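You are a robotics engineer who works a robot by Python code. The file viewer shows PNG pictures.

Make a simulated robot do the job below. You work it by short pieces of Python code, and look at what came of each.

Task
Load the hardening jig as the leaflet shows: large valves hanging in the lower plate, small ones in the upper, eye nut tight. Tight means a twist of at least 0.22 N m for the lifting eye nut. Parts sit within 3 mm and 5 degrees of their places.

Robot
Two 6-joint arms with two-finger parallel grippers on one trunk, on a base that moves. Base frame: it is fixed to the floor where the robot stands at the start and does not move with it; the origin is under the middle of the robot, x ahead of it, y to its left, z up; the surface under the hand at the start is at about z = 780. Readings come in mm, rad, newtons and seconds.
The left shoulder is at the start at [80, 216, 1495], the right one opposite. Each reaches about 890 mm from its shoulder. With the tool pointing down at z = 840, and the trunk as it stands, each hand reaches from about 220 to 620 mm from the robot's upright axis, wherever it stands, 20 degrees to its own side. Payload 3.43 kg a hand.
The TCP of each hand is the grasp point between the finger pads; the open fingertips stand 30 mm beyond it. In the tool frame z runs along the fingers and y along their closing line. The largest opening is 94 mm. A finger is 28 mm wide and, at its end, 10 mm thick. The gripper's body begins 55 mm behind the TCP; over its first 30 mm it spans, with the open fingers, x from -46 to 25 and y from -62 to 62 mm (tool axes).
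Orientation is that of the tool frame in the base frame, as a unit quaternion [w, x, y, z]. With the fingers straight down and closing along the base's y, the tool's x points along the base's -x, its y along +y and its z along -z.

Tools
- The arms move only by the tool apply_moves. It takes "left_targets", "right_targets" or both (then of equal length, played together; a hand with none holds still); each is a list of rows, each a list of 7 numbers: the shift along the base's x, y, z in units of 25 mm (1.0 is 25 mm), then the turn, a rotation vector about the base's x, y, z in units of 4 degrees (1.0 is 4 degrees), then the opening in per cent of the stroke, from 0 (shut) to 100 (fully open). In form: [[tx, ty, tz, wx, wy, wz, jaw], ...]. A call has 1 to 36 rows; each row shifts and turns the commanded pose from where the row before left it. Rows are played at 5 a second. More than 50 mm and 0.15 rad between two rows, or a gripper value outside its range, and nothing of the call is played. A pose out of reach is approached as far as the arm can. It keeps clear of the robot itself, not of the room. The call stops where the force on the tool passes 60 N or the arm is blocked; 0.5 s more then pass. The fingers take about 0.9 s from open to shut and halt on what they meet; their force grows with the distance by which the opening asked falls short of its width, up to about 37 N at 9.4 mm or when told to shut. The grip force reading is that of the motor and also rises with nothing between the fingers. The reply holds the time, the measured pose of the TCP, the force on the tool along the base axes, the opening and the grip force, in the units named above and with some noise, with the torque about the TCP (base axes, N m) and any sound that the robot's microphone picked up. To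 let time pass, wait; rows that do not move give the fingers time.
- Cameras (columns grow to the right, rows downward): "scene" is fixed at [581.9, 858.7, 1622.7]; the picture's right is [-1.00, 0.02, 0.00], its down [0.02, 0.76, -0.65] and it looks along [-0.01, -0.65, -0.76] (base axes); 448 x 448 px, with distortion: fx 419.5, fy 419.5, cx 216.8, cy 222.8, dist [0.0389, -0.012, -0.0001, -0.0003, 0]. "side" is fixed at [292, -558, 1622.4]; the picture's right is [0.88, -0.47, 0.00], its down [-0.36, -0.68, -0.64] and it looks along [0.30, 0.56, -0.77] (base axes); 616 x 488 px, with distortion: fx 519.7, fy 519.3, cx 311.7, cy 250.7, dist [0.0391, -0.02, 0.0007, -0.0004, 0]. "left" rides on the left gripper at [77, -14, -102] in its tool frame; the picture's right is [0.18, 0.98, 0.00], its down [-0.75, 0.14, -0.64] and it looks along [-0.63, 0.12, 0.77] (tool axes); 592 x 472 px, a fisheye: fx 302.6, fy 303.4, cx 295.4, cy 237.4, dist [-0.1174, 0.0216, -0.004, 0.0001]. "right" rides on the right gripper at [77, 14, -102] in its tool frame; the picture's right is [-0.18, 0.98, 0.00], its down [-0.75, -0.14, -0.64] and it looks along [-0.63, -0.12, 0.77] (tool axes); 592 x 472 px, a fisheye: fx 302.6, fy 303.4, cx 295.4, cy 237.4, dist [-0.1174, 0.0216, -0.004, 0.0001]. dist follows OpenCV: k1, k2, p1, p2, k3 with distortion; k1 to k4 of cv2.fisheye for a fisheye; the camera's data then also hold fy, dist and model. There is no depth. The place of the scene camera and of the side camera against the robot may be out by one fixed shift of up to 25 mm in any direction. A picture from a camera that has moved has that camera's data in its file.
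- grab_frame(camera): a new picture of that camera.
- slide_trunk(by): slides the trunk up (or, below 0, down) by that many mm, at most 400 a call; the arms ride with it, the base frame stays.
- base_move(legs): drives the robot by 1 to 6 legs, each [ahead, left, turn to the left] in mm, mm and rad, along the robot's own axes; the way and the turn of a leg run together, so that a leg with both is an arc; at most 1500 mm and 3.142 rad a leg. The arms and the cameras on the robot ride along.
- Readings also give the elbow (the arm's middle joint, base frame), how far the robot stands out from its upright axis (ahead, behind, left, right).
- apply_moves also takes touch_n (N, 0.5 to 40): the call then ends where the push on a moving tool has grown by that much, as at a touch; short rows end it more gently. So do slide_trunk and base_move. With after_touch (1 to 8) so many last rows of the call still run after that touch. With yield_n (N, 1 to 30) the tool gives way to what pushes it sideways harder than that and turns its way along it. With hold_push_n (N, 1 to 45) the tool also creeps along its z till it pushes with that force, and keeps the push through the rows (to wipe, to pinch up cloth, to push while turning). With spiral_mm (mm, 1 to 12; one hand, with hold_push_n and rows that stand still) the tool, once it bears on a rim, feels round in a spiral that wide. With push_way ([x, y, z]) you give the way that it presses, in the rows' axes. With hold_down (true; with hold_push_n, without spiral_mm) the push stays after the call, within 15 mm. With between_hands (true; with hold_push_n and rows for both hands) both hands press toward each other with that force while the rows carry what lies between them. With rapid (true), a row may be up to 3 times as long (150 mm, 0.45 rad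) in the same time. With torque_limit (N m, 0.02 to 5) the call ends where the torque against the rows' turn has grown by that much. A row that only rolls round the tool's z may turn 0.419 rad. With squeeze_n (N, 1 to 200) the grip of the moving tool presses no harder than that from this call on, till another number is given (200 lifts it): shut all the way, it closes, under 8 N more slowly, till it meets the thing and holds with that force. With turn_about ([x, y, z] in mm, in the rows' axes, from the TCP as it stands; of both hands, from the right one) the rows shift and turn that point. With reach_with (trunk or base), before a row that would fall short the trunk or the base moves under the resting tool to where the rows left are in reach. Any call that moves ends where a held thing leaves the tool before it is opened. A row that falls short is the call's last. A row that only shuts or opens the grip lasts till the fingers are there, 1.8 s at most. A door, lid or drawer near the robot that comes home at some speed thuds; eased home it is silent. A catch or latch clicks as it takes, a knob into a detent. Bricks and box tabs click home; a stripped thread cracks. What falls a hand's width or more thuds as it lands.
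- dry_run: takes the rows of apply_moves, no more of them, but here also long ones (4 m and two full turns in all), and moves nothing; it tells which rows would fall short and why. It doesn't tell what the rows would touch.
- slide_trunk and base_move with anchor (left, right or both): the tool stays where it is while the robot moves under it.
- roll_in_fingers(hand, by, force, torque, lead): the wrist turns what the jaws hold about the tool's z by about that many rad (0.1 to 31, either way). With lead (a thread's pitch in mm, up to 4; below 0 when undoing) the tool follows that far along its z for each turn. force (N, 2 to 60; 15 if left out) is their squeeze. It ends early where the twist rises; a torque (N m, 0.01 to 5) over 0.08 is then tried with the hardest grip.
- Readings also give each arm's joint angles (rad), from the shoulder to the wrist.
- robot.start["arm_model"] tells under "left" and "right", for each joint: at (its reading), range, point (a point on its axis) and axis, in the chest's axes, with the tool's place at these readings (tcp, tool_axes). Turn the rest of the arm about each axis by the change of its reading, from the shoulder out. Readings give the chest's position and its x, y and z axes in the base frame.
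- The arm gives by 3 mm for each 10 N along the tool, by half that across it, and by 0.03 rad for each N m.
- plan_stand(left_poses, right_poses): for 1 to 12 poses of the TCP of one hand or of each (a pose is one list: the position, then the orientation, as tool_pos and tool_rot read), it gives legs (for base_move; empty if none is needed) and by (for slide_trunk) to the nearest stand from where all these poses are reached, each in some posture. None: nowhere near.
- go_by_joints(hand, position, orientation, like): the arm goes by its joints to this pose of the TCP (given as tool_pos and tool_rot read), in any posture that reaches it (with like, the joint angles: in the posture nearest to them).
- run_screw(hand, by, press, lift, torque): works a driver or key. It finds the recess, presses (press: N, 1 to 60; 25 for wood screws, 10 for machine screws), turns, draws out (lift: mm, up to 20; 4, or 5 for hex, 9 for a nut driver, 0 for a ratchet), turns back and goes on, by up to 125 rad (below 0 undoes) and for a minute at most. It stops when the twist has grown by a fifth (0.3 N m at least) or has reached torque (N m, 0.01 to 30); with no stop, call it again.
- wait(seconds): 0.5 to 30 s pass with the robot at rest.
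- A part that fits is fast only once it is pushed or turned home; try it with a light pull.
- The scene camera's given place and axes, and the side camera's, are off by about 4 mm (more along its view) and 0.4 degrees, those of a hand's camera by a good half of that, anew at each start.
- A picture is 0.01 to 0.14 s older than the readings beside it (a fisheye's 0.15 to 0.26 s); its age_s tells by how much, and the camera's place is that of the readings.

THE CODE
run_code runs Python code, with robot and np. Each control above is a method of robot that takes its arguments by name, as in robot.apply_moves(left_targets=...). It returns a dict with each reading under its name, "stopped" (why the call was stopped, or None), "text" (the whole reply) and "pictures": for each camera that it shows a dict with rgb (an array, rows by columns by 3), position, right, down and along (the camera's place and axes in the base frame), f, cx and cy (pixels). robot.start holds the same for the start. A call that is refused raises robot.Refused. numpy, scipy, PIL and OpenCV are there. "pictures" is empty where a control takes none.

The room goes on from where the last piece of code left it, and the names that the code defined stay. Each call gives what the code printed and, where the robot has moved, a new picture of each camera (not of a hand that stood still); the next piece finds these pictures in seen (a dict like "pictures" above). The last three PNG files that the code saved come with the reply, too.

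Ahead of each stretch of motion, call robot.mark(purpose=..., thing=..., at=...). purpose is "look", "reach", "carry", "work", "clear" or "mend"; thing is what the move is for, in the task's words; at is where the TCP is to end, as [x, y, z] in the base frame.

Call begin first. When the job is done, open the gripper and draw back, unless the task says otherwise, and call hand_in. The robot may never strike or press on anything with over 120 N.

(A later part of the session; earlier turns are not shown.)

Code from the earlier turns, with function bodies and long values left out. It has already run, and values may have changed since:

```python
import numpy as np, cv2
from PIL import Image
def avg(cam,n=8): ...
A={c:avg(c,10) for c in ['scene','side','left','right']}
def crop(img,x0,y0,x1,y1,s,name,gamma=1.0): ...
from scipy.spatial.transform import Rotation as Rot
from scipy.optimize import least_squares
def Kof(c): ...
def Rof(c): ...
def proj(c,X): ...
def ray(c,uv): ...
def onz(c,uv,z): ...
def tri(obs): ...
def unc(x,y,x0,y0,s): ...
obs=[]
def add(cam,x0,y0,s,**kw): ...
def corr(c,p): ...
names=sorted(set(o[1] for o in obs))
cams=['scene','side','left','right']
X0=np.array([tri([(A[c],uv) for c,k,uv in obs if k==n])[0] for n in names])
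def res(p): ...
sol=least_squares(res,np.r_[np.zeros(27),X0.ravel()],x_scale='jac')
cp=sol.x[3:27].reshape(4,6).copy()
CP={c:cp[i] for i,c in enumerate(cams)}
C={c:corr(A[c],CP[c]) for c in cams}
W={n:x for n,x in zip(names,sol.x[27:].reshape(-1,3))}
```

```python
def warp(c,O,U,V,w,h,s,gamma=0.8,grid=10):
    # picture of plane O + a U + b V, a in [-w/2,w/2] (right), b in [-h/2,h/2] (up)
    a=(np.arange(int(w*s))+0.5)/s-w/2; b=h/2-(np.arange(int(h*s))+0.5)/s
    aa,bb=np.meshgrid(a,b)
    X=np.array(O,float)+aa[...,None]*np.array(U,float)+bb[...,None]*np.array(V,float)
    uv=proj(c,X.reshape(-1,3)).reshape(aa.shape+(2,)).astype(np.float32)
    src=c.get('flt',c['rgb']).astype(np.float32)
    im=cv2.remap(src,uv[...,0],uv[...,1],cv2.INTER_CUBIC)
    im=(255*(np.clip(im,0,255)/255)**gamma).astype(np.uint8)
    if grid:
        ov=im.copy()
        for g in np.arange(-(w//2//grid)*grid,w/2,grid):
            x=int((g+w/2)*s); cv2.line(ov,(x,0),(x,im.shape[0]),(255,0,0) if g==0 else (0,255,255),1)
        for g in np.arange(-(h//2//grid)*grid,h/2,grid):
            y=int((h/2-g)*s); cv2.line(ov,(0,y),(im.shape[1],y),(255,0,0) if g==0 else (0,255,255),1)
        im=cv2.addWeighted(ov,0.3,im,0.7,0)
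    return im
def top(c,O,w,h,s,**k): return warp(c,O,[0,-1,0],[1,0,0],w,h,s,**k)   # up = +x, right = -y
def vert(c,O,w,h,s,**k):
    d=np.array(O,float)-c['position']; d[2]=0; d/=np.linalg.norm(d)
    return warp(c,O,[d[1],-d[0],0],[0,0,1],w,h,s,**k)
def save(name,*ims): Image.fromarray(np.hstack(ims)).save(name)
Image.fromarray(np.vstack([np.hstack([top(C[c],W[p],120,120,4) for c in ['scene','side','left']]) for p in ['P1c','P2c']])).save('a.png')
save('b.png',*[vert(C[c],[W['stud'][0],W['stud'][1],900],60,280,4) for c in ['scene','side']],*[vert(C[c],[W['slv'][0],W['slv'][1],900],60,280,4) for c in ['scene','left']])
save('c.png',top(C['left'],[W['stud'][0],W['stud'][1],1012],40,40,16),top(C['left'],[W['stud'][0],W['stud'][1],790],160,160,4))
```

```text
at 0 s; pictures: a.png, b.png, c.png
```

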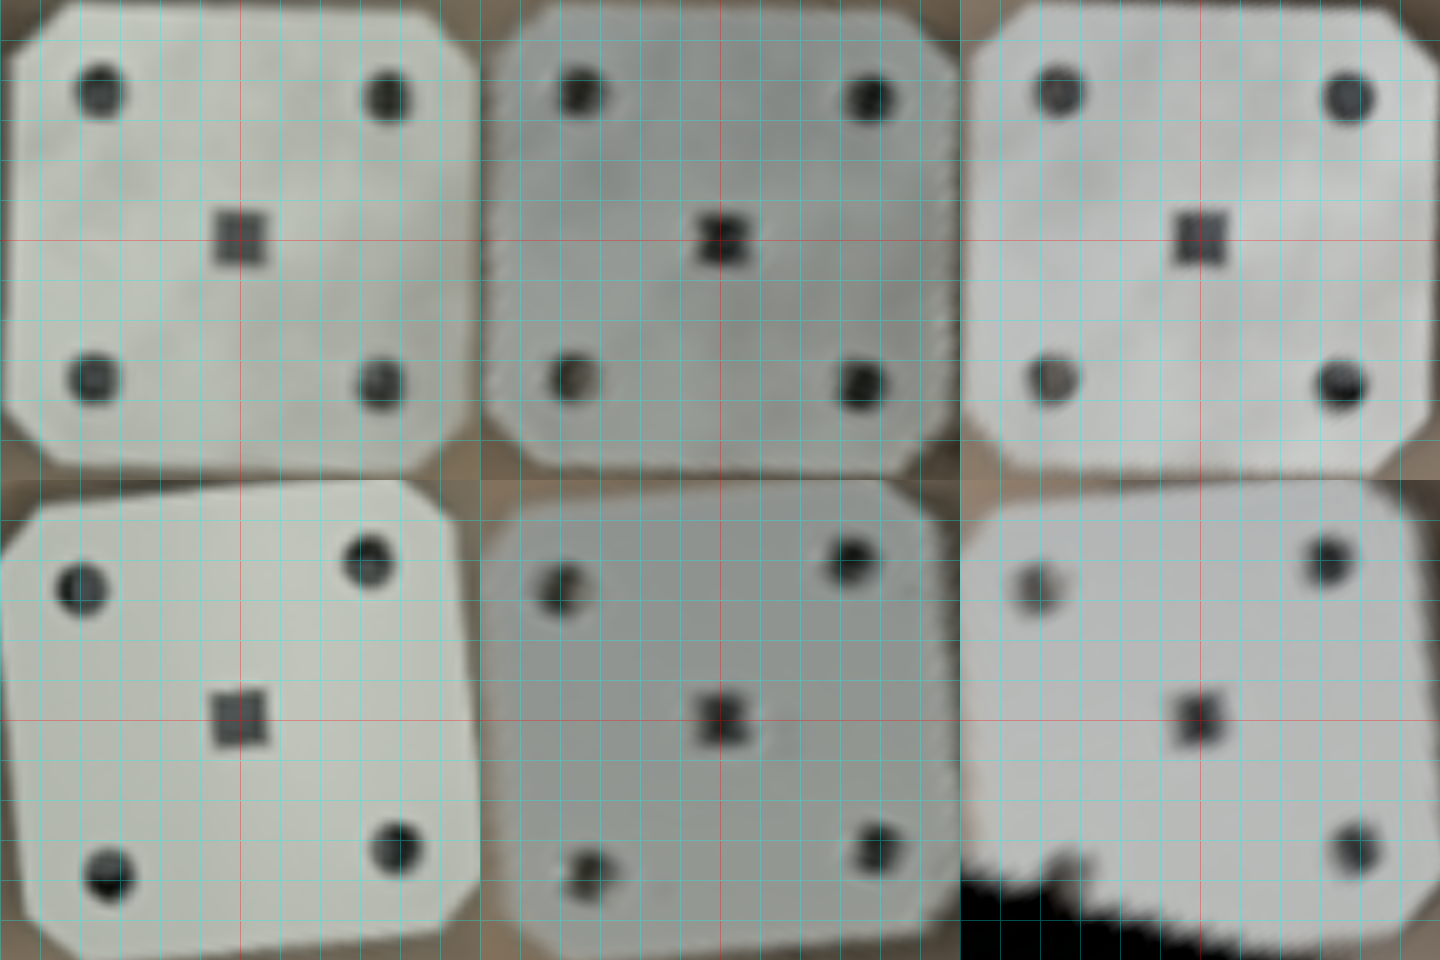

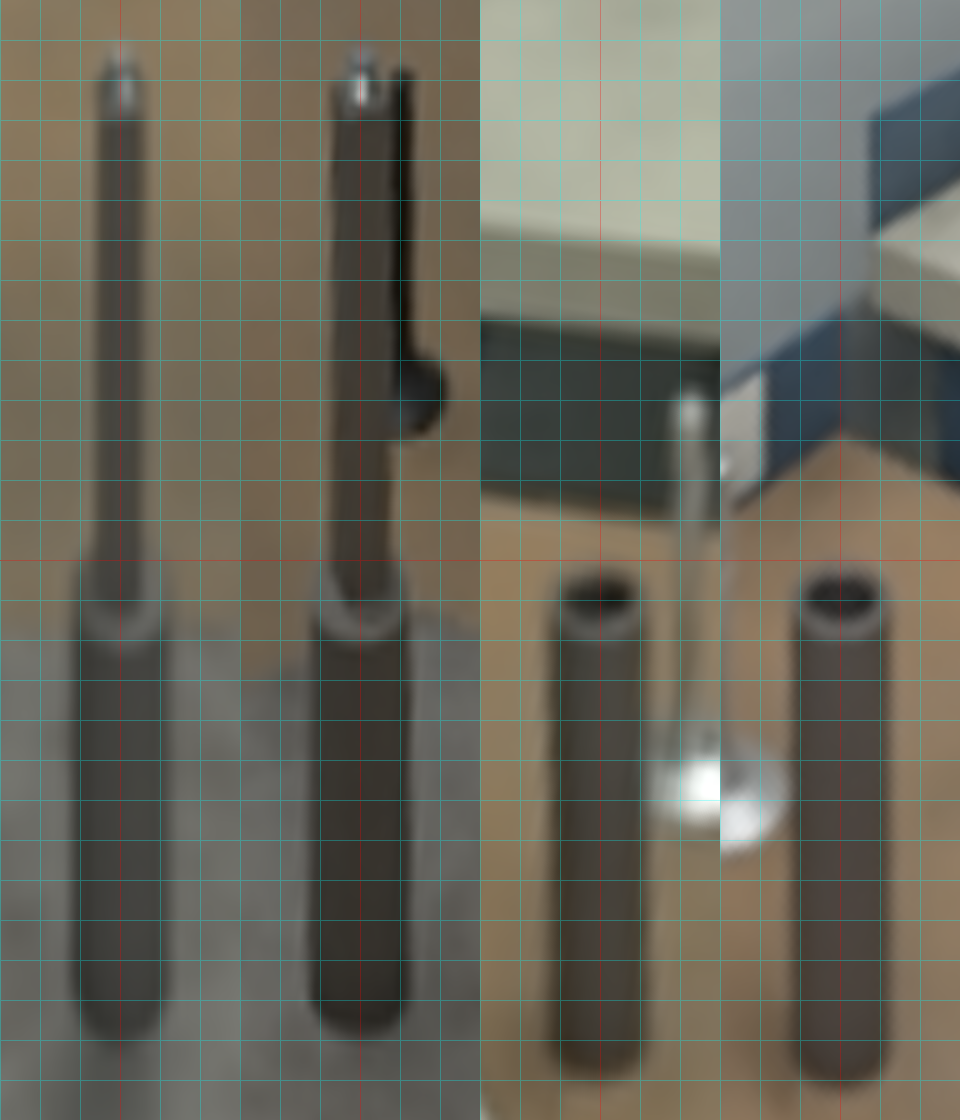

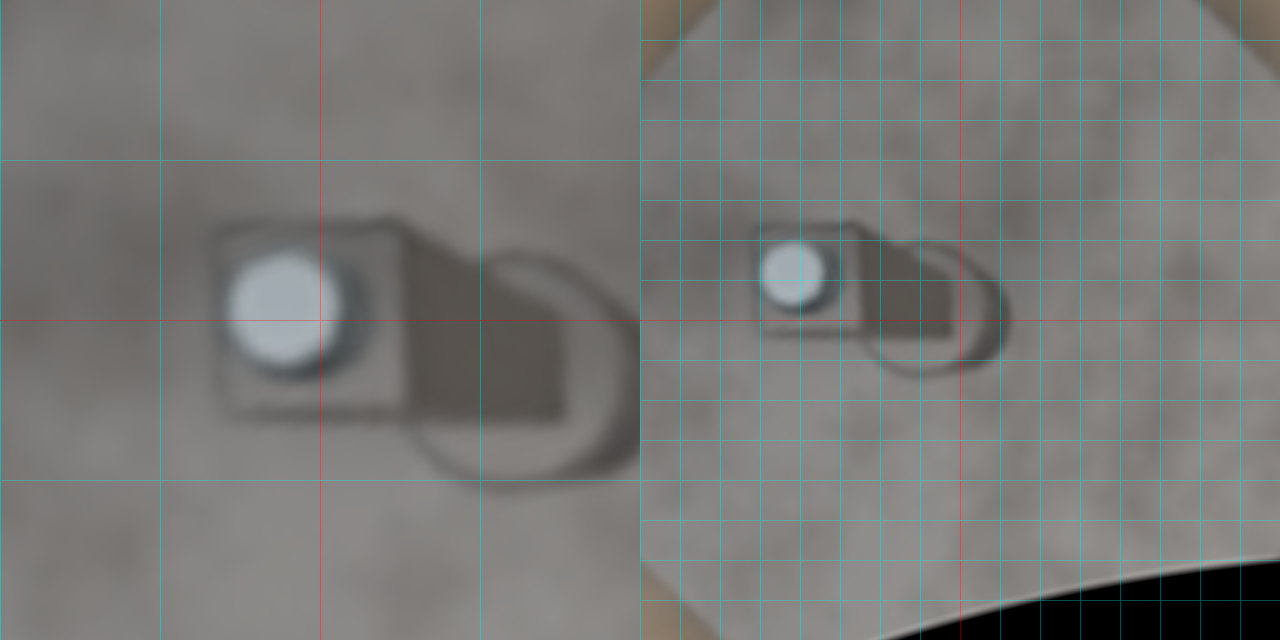

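```python
save('a.png',top(C['scene'],[650,150,779],1300,700,1.2,grid=50))
save('b.png',top(C['side'],[650,150,779],1300,700,1.2,grid=50))
# leaflet corners
LC={}
LC['tl']=tri([(C['side'],unc(319,58,290,20,5)),(C['scene'],unc(54,738,20,95,5))])
LC['tr']=tri([(C['side'],unc(958,565,290,20,5)),(C['scene'],unc(258,47,20,95,5))])
LC['bl']=tri([(C['side'],unc(36,626,290,20,5)),(C['scene'],unc(600,1080,20,95,5)),(C['left'],unc(1102,190,150,140,4))])
LC['br']=tri([(C['right'],unc(770,795,300,10,4)),(C['scene'],unc(646,430,20,95,5)),(C['left'],unc(70,60,150,140,4))])
print(LC)
O=np.mean([v[0] for v in LC.values()],0); U=LC['tr'][0]-LC['tl'][0]; U/=np.linalg.norm(U); V=LC['tl'][0]-LC['bl'][0]; V/=np.linalg.norm(V)
save('c.png',warp(C['side'],O,U,V,400,340,3.5,grid=0))
```

```text
{'tl': (array([ 888.89,  381.63, 1043.09]), [0.6546079205919819, 0.6546079205922415]), 'tr': (array([ 903.45,  -39.24, 1043.65]), [0.003969209048103493, 0.003969209047977464]), 'bl': (array([736.15, 376.68, 783.81]), [1.014845014459316, 0.11803115861078686, 1.0368042702394147]), 'br': (array([751.51, -43.97, 784.34]), [0.20633326717934594, 0.490081541303635, 0.606621984543439])}
at 0 s; pictures: a.png, b.png, c.png
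```

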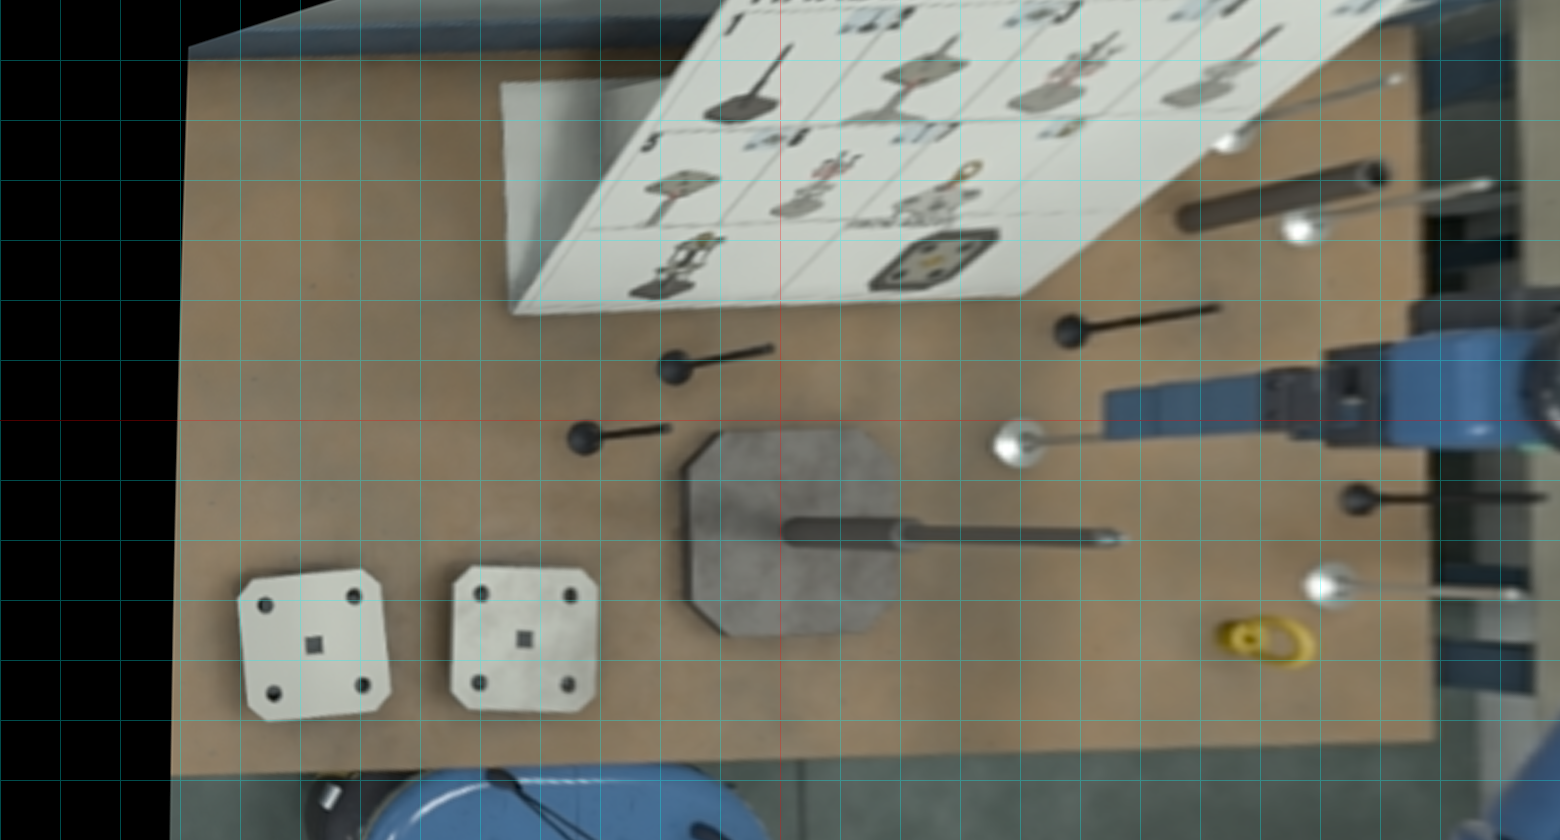

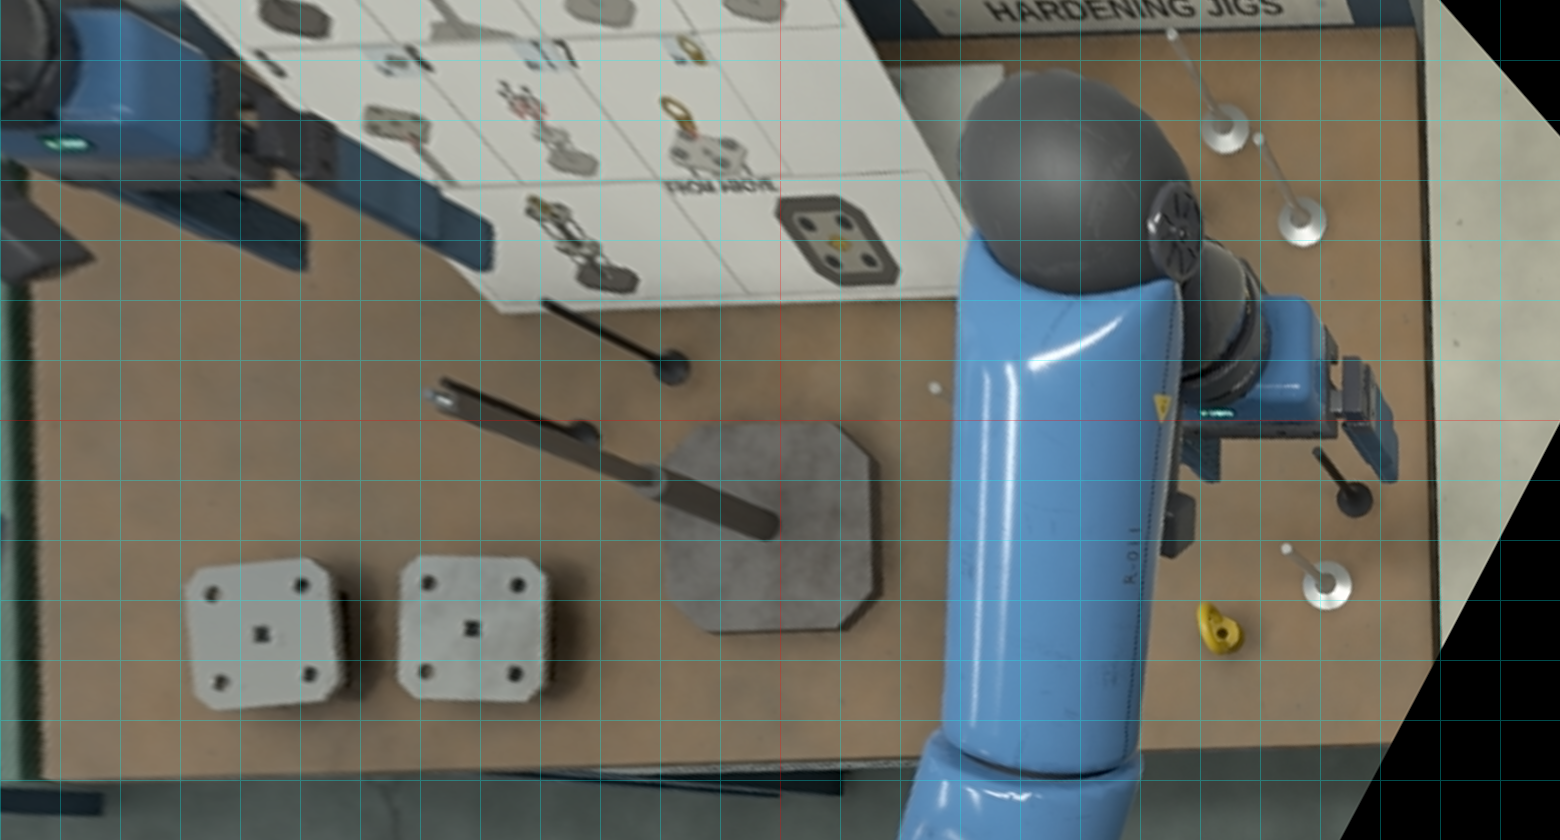

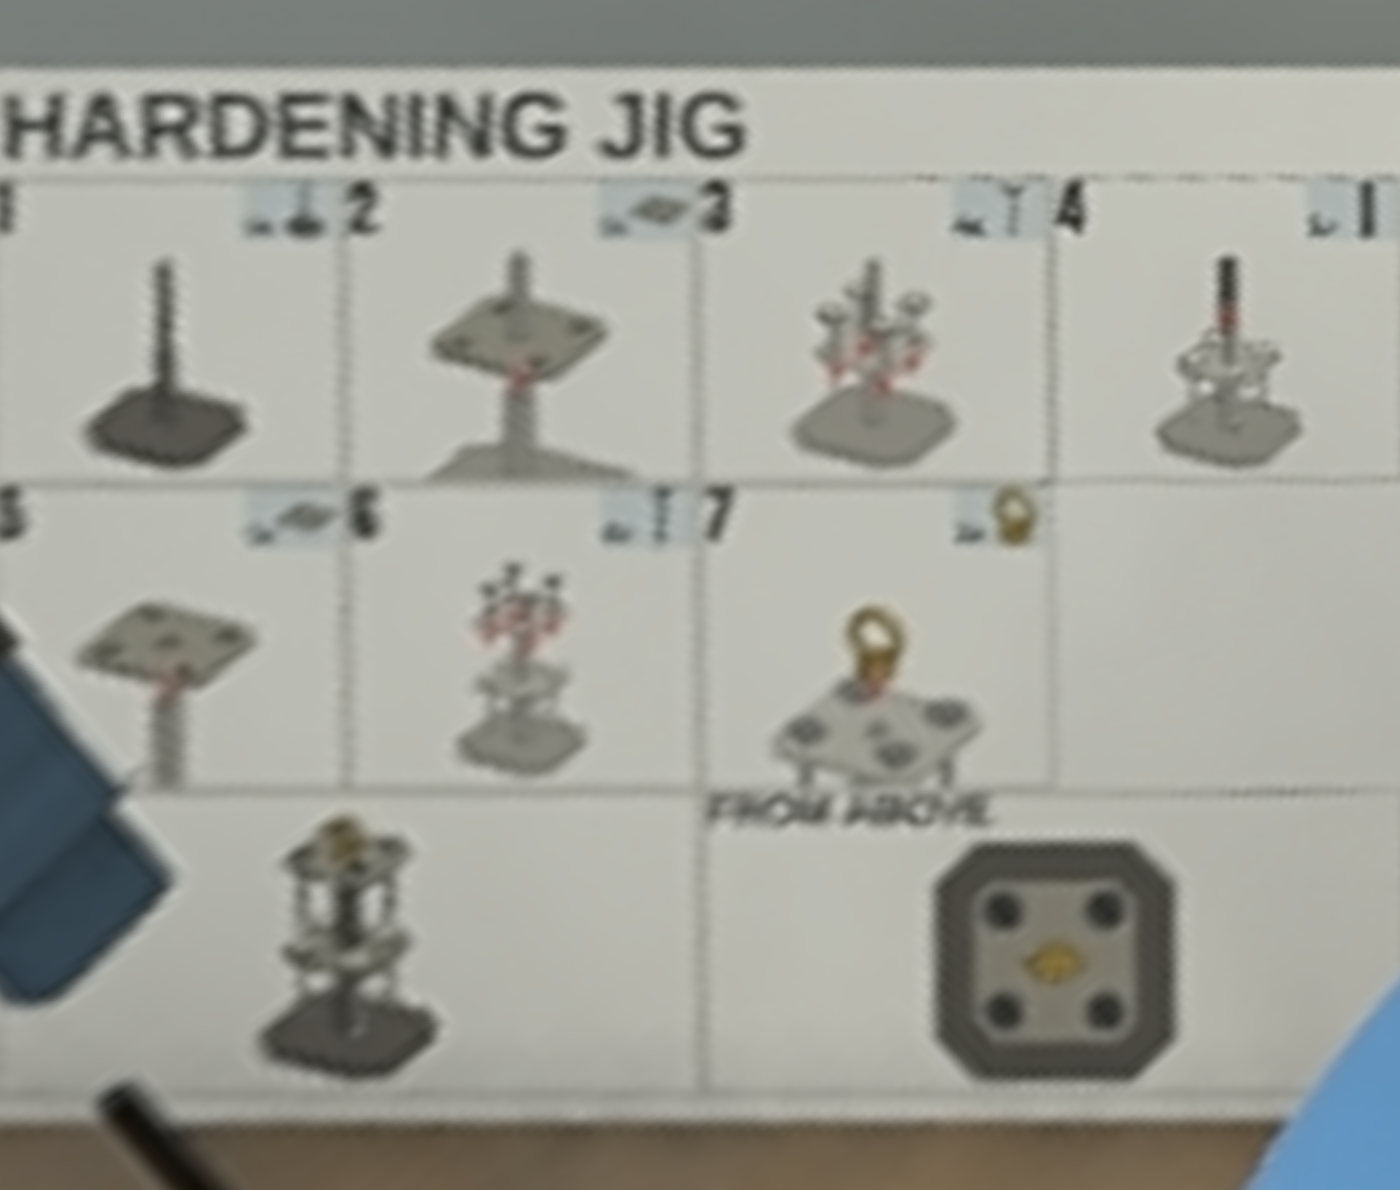

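```python
S=robot.start
pl=np.array(S['left_tool_pos']); pr=np.array(S['right_tool_pos'])
crop(A['scene']['flt'],140,0,260,175,7,'a.png',0.6)
crop(A['side']['flt'],225,0,350,150,8,'b.png',0.6)
# finger profile in the plane x_tool=+14 seen by own camera
save('c.png',warp(A['right'],pr+[-14,0,20],[0,1,0],[0,0,1],180,120,4,gamma=0.55),warp(A['left'],pl+[-14,0,20],[0,1,0],[0,0,1],180,120,4,gamma=0.55))
```

```text
at 0 s; pictures: a.png, b.png, c.png
```

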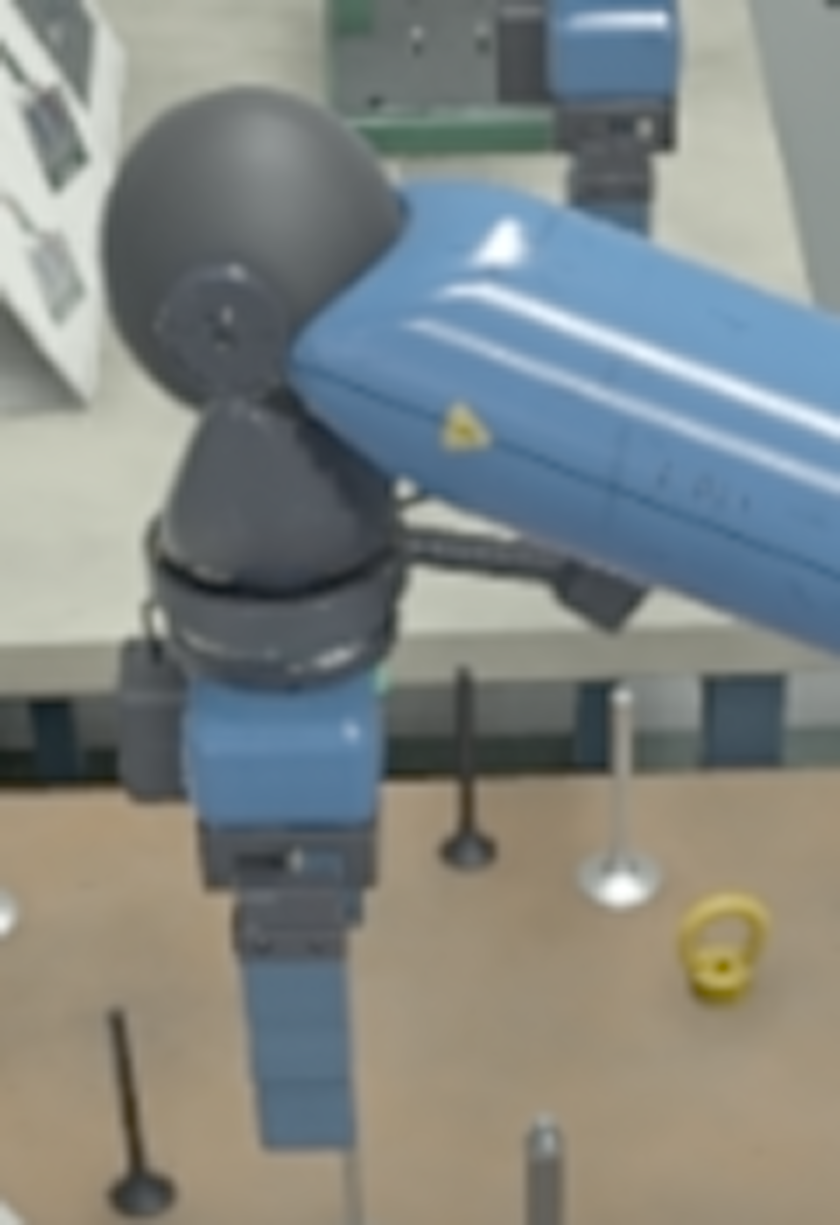

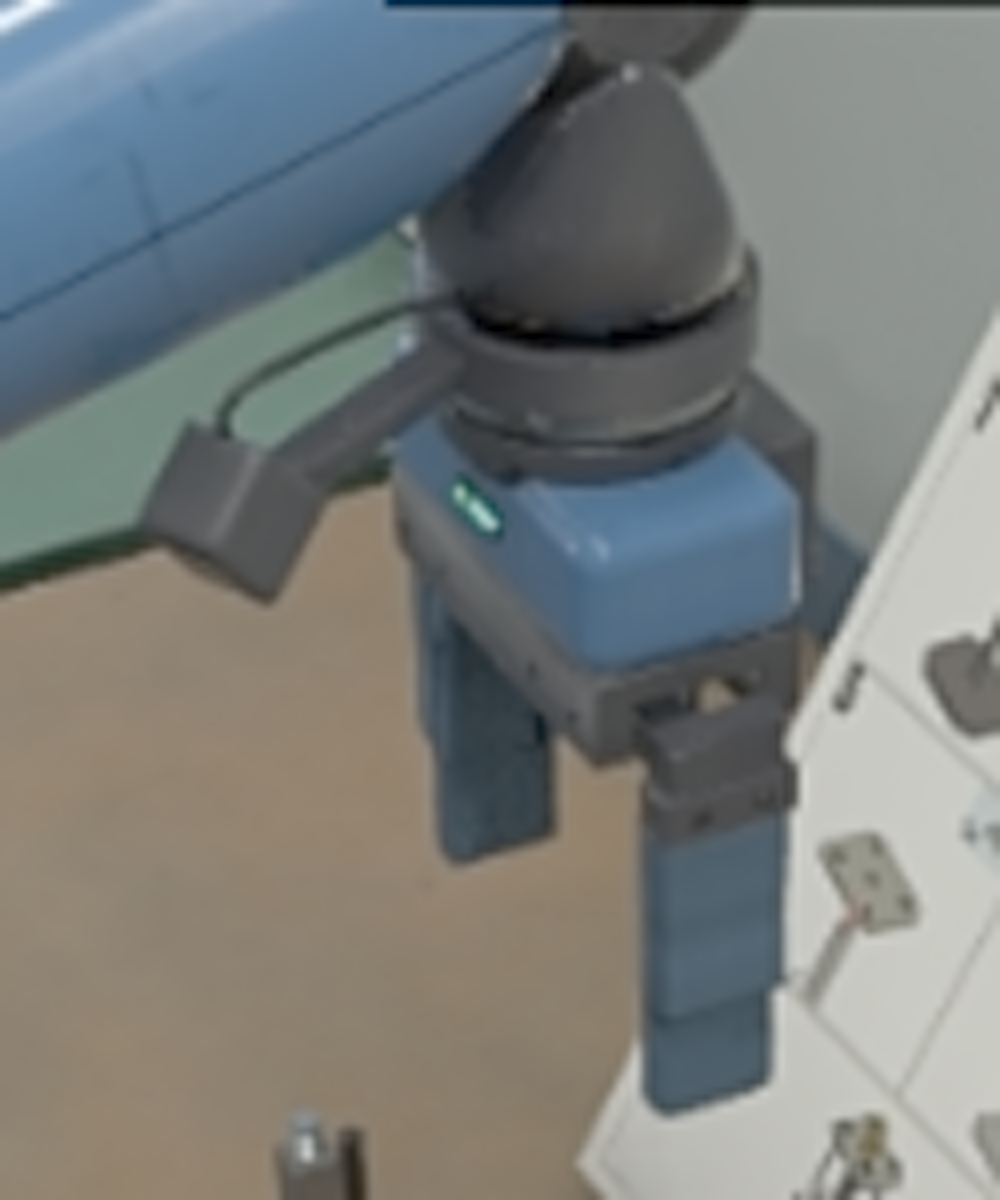

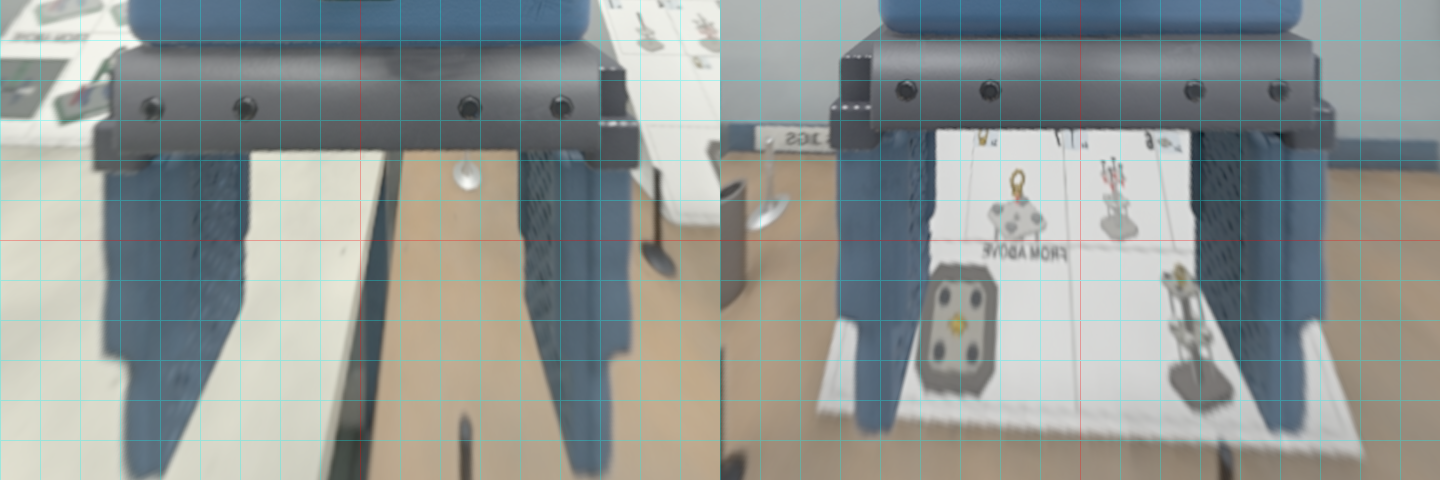

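```python
print([robot.grab_frame(camera='right')['pictures']['right']['position'] for i in range(4)])
def qR(q): return Rot.from_quat([q[1],q[2],q[3],q[0]]).as_matrix()
def Rq(R): q=Rot.from_matrix(R).as_quat(); return [q[3],q[0],q[1],q[2]]
R0=qR(S['left_tool_rot']); print(S['left_tool_rot'],S['right_tool_rot'])
def overlay(c,pts,x0,y0,x1,y1,s,gamma=0.6,lines=(),col=(255,0,0),rad=2):
    im=cv2.resize(c.get('flt',c['rgb'])[y0:y1,x0:x1].astype(np.float32),None,fx=s,fy=s,interpolation=cv2.INTER_CUBIC)
    im=np.ascontiguousarray((255*(np.clip(im,0,255)/255)**gamma).astype(np.uint8))
    f=lambda X:((proj(c,X)-[x0,y0]+0.5)*s-0.5)
    if len(pts):
        for u in f(pts): cv2.circle(im,(int(round(u[0]*16)),int(round(u[1]*16))),rad*16,col,-1,cv2.LINE_AA,4)
    for L in lines:
        u=np.clip(f(L),-1e5,1e5); cv2.polylines(im,[np.round(u*16).astype(np.int32)],False,col,1,cv2.LINE_AA,4)
    return im
def fingerlines(p,R,w):
    out=[]
    for sg in (1,-1):
        y=sg*w/2
        L=[[14,y,-40],[14,y,30],[-14,y,30],[-14,y,-40]]
        L2=[[14,y,30],[14,y+sg*10,30],[14,y+sg*10,0],[14,y+sg*15,0],[14,y+sg*15,-40]]
        for l in (L,L2):
            l=np.array(l,float); l=np.vstack([np.linspace(l[i],l[i+1],8) for i in range(len(l)-1)])
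            out.append(p+l@R.T)
    return out
save('a.png',overlay(C['right'],[],90,120,530,350,3.5,lines=fingerlines(pr,R0,94.1)))
save('b.png',overlay(C['left'],[],80,120,520,350,3.5,lines=fingerlines(pl,R0,94.1)))
# housing and wrist
print('cam box corner', tri([(C['scene'],unc(617,630,140,0,7)),(C['side'],unc(135,527,225,0,8))]))
for uv in [(617,630),(648,590),(555,590)]:
    d=ray(C['scene'],unc(*uv,140,0,7)); 
    for yy in (-28,-14,0):
        X=C['scene']['position']+d*((pl[1]+yy-C['scene']['position'][1])/d[1]); print(uv,yy,R0.T@(X-pl))
w=pl+[0,0,205]
for uv in [(104,240),(245,87)]:
    print('wrist r',np.linalg.norm(np.cross(w-C['scene']['position'],ray(C['scene'],unc(*uv,140,0,7)))))
for uv in [(135,527),(190,422),(272,603),(330,490)]:
    d=ray(C['side'],unc(*uv,225,0,8))
    print(uv,[ (R0.T@(C['side']['position']+d*((pl[1]+yy-C['side']['position'][1])/d[1])-pl)).round(0) for yy in (-28,-14,0)])
# next table's top edge: intersect planes from two cameras
def plane(c,a,b):
    n=np.cross(ray(c,a),ray(c,b)); n/=np.linalg.norm(n); return n,n@c['position']
n1,d1=plane(C['scene'],unc(0,92,90,80,7),unc(1100,66,90,80,7)); n2,d2=plane(C['side'],unc(680,1099,290,230,5),unc(1349,686,290,230,5))
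for x in (400,900): print(np.linalg.solve(np.array([n1,n2,[1,0,0]]),[d1,d2,x]))
for uv in [(170,775),(480,769),(1432,740)]: print('table edge',650+(420-uv[1])/1.2,150-(uv[0]-780)/1.2)
```

```text
[array([ 445.3, -352.5, 1155. ]), array([ 445.3, -352.5, 1155. ]), array([ 445.3, -352.5, 1155. ]), array([ 445.3, -352.5, 1155. ])]
[0.0, 0.0, 1.0, 0.0] [0.0, 0.0, 1.0, 0.0]
cam box corner (array([ 533.15,  138.65, 1187.31]), [3.517162815278481, 3.5171628152784296])
(617, 630) -28 [ 92.31 -28.   -83.92]
(617, 630) -14 [ 91.64 -14.   -92.62]
(617, 630) 0 [  90.97   -0.   -101.32]
(648, 590) -28 [100.72 -28.   -96.17]
(648, 590) -14 [  99.89  -14.   -104.64]
(648, 590) 0 [  99.06   -0.   -113.11]
(555, 590) -28 [ 74.86 -28.   -96.57]
(555, 590) -14 [  74.52  -14.   -105.03]
(555, 590) 0 [  74.18   -0.   -113.49]
wrist r 34.923953332829726
wrist r 35.05670644497734
(135, 527) [array([ 109.,  -28., -122.]), array([ 104.,  -14., -114.]), array([  99.,   -0., -105.])]
(190, 422) [array([  96.,  -28., -140.]), array([  91.,  -14., -132.]), array([  86.,   -0., -123.])]
(272, 603) [array([ 83., -28., -99.]), array([ 78., -14., -90.]), array([ 72.,  -0., -81.])]
(330, 490) [array([  70.,  -28., -119.]), array([  64.,  -14., -110.]), array([  58.,   -0., -101.])]
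[ 400.   -415.69  845.77]
[ 900.   -402.29  847.16]
table edge 354.16666666666663 658.3333333333334
table edge 359.16666666666663 400.0
table edge 383.3333333333333 -393.33333333333337
at 0 s; pictures: a.png, b.png
```

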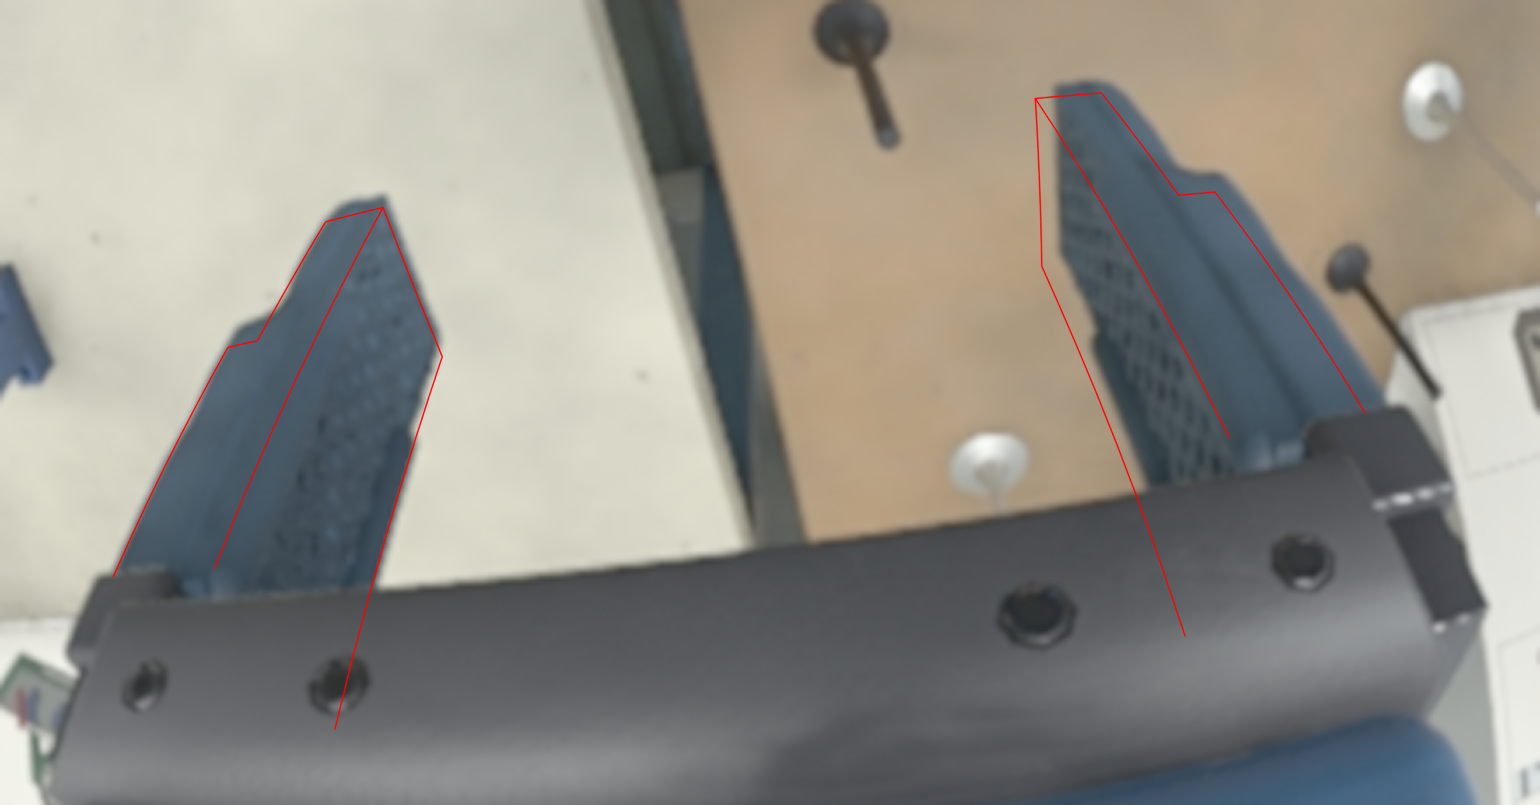

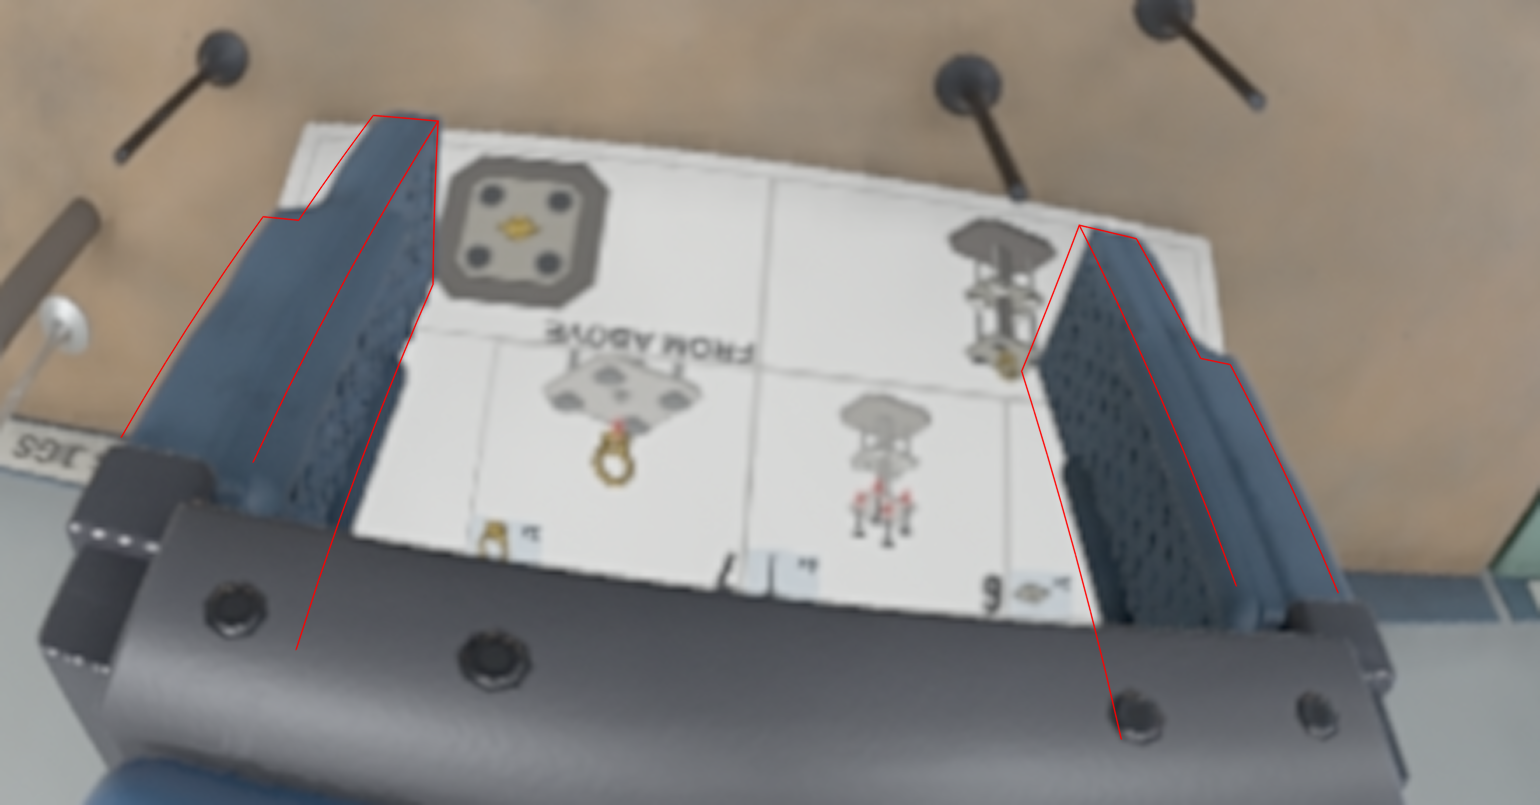

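```python
src=r'''
def corr2(c,p):
    # correction in the camera's own axes
    Rc=Rof(c); d=dict(c); d['position']=c['position']+Rc.T@p[:3]
    R=Rc.T@Rot.from_rotvec(p[3:6]).as_matrix()
    d['right'],d['down'],d['along']=R[:,0],R[:,1],R[:,2]
    return d
'''
exec(src)
fobs={'right':[unc(x,y,90,120,3.5) for x,y in [(385,196),(441,341),(1054,86),(1058,248),(145,684),(339,684),(1037,614),(1303,561)]],
      'left':[unc(x,y,80,120,3.5) for x,y in [(439,118),(434,272),(1094,227),(1039,368),(235,608),(494,659),(1136,716),(1317,714)]]}
tp={'left':pl,'right':pr}
VAL=['L1','L2','L3','L4','S1','S2','S3','S4']
def res(p):
    sh=p[:3]; cp=p[3:27].reshape(4,6).copy(); g=p[27:33]; X=p[33:].reshape(-1,3)
    r=list(sh/14)
    for i,c in enumerate(cams):
        sp,sr=(3,0.005) if i<2 else (1.8,0.004)
        r+=list(cp[i,:3]/sp)+list(cp[i,3:]/sr)
        if i<2: cp[i,:3]+=Rof(A[c])@sh
    C={c:corr2(A[c],cp[i]) for i,c in enumerate(cams)}
    for c,k,uv in obs: r+=list((proj(C[c],X[names.index(k)])[0]-uv)/0.3)
    px,sx,y1,y2,sz,hw=g
    F=np.array([[px,-hw,30],[-px,-hw,30],[px,hw,30],[-px,hw,30],[sx,-y1,sz],[sx,-y2,sz],[sx,y2,sz],[sx,y1,sz]])
    for h in fobs: r+=list(((proj(C[h],tp[h]+F@R0.T)-np.array(fobs[h]))/0.6).ravel())
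    r+=[(px-13.5)/1,(sx-25)/1.5,(hw-47.05)/0.3]
    G=lambda n:X[names.index(n)]
    zb=np.mean([G(v+'b')[2] for v in VAL])
    for v in VAL:
        r+=list((G(v+'t')-G(v+'b'))[:2]/0.2); r.append((G(v+'b')[2]-zb)/0.4)
    for gg in (['L1t','L2t','L3t','L4t'],['S1t','S2t','S3t','S4t'],[n for n in names if n[0]=='P']):
        z=np.array([G(n)[2] for n in gg]); r+=list((z-z.mean())/0.2)
    return np.array(r)
sol=least_squares(res,np.r_[np.zeros(27),13,25,42,22,-60,47,np.array([W[n] for n in names]).ravel()],x_scale='jac')
print(sol.cost,sol.x[:3],sol.x[27:33]); cp=sol.x[3:27].reshape(4,6).copy(); print(np.c_[cp[:,:3],np.degrees(cp[:,3:])])
for i in range(2): cp[i,:3]+=Rof(A[cams[i]])@sol.x[:3]
CP={c:cp[i] for i,c in enumerate(cams)}
C={c:corr2(A[c],CP[c]) for c in cams}
W={n:x for n,x in zip(names,sol.x[33:].reshape(-1,3))}
for n in names: print(n,W[n])
print(sol.fun[27+2*len(obs):27+2*len(obs)+32]*0.6)
crop(A['side']['flt'],135,105,235,205,10,'a.png',0.45)
crop(A['left']['flt'],425,0,565,135,8,'b.png',0.45)
crop(A['scene']['flt'],220,270,315,430,7,'c.png',0.45)
```

```text
37.14160935341912 [-10.95 -14.2    4.33] [ 13.21  23.5   39.3   21.57 -62.51  47.52]
[[ 0.04  0.15  1.5  -0.04 -0.22  0.02]
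 [-0.49 -0.9  -1.12  0.   -0.02 -0.07]
 [-0.29 -0.95  1.44 -0.1  -0.05  0.05]
 [-2.47  3.03  4.26 -0.26  0.17 -0.17]]
L1b [632.96 -49.45 778.82]
L1t [632.94 -49.51 876.58]
L2b [ 514.61 -308.84  778.66]
L2t [ 514.63 -308.83  876.57]
L3b [ 817.08 -287.7   778.9 ]
L3t [ 817.12 -287.64  876.53]
L4b [ 894.32 -223.28  779.12]
L4t [ 894.24 -223.26  876.41]
P1a [506.98 338.52 803.12]
P1b [434.96 340.23 803.1 ]
P1c [471.61 375.81 803.08]
P1d [508.59 410.83 803.12]
P1e [436.46 412.28 803.15]
P2a [506.45 513.43 803.08]
P2b [434.42 506.15 803.09]
P2c [466.66 545.74 803.12]
P2d [499.06 585.26 803.15]
P2e [427.37 578.12 803.12]
S1b [725.36 -92.47 778.69]
S1t [725.41 -92.51 876.47]
S2b [ 586.12 -331.22  778.83]
S2t [ 586.15 -331.22  876.58]
S3b [694.98 237.3  778.9 ]
S3t [694.93 237.32 876.6 ]
S4b [636.4  311.95 778.64]
S4t [636.43 311.95 876.55]
nut [ 471.69 -226.17  792.15]
slv [ 819.75 -191.93  888.01]
stud [ 558.83  147.83 1022.78]
[ 0.09 -0.07  0.11 -0.16  0.22  0.24  0.43  0.07 -0.04  0.3  -0.08 -0.03 -0.16  0.   -0.24 -0.19  0.46  0.02  0.27  0.78 -0.08 -0.08 -0.42 -0.71 -0.2   0.09
 -0.04  0.01  0.08 -0.07 -0.01 -0.06]
at 0 s; pictures: a.png, b.png, c.png
```

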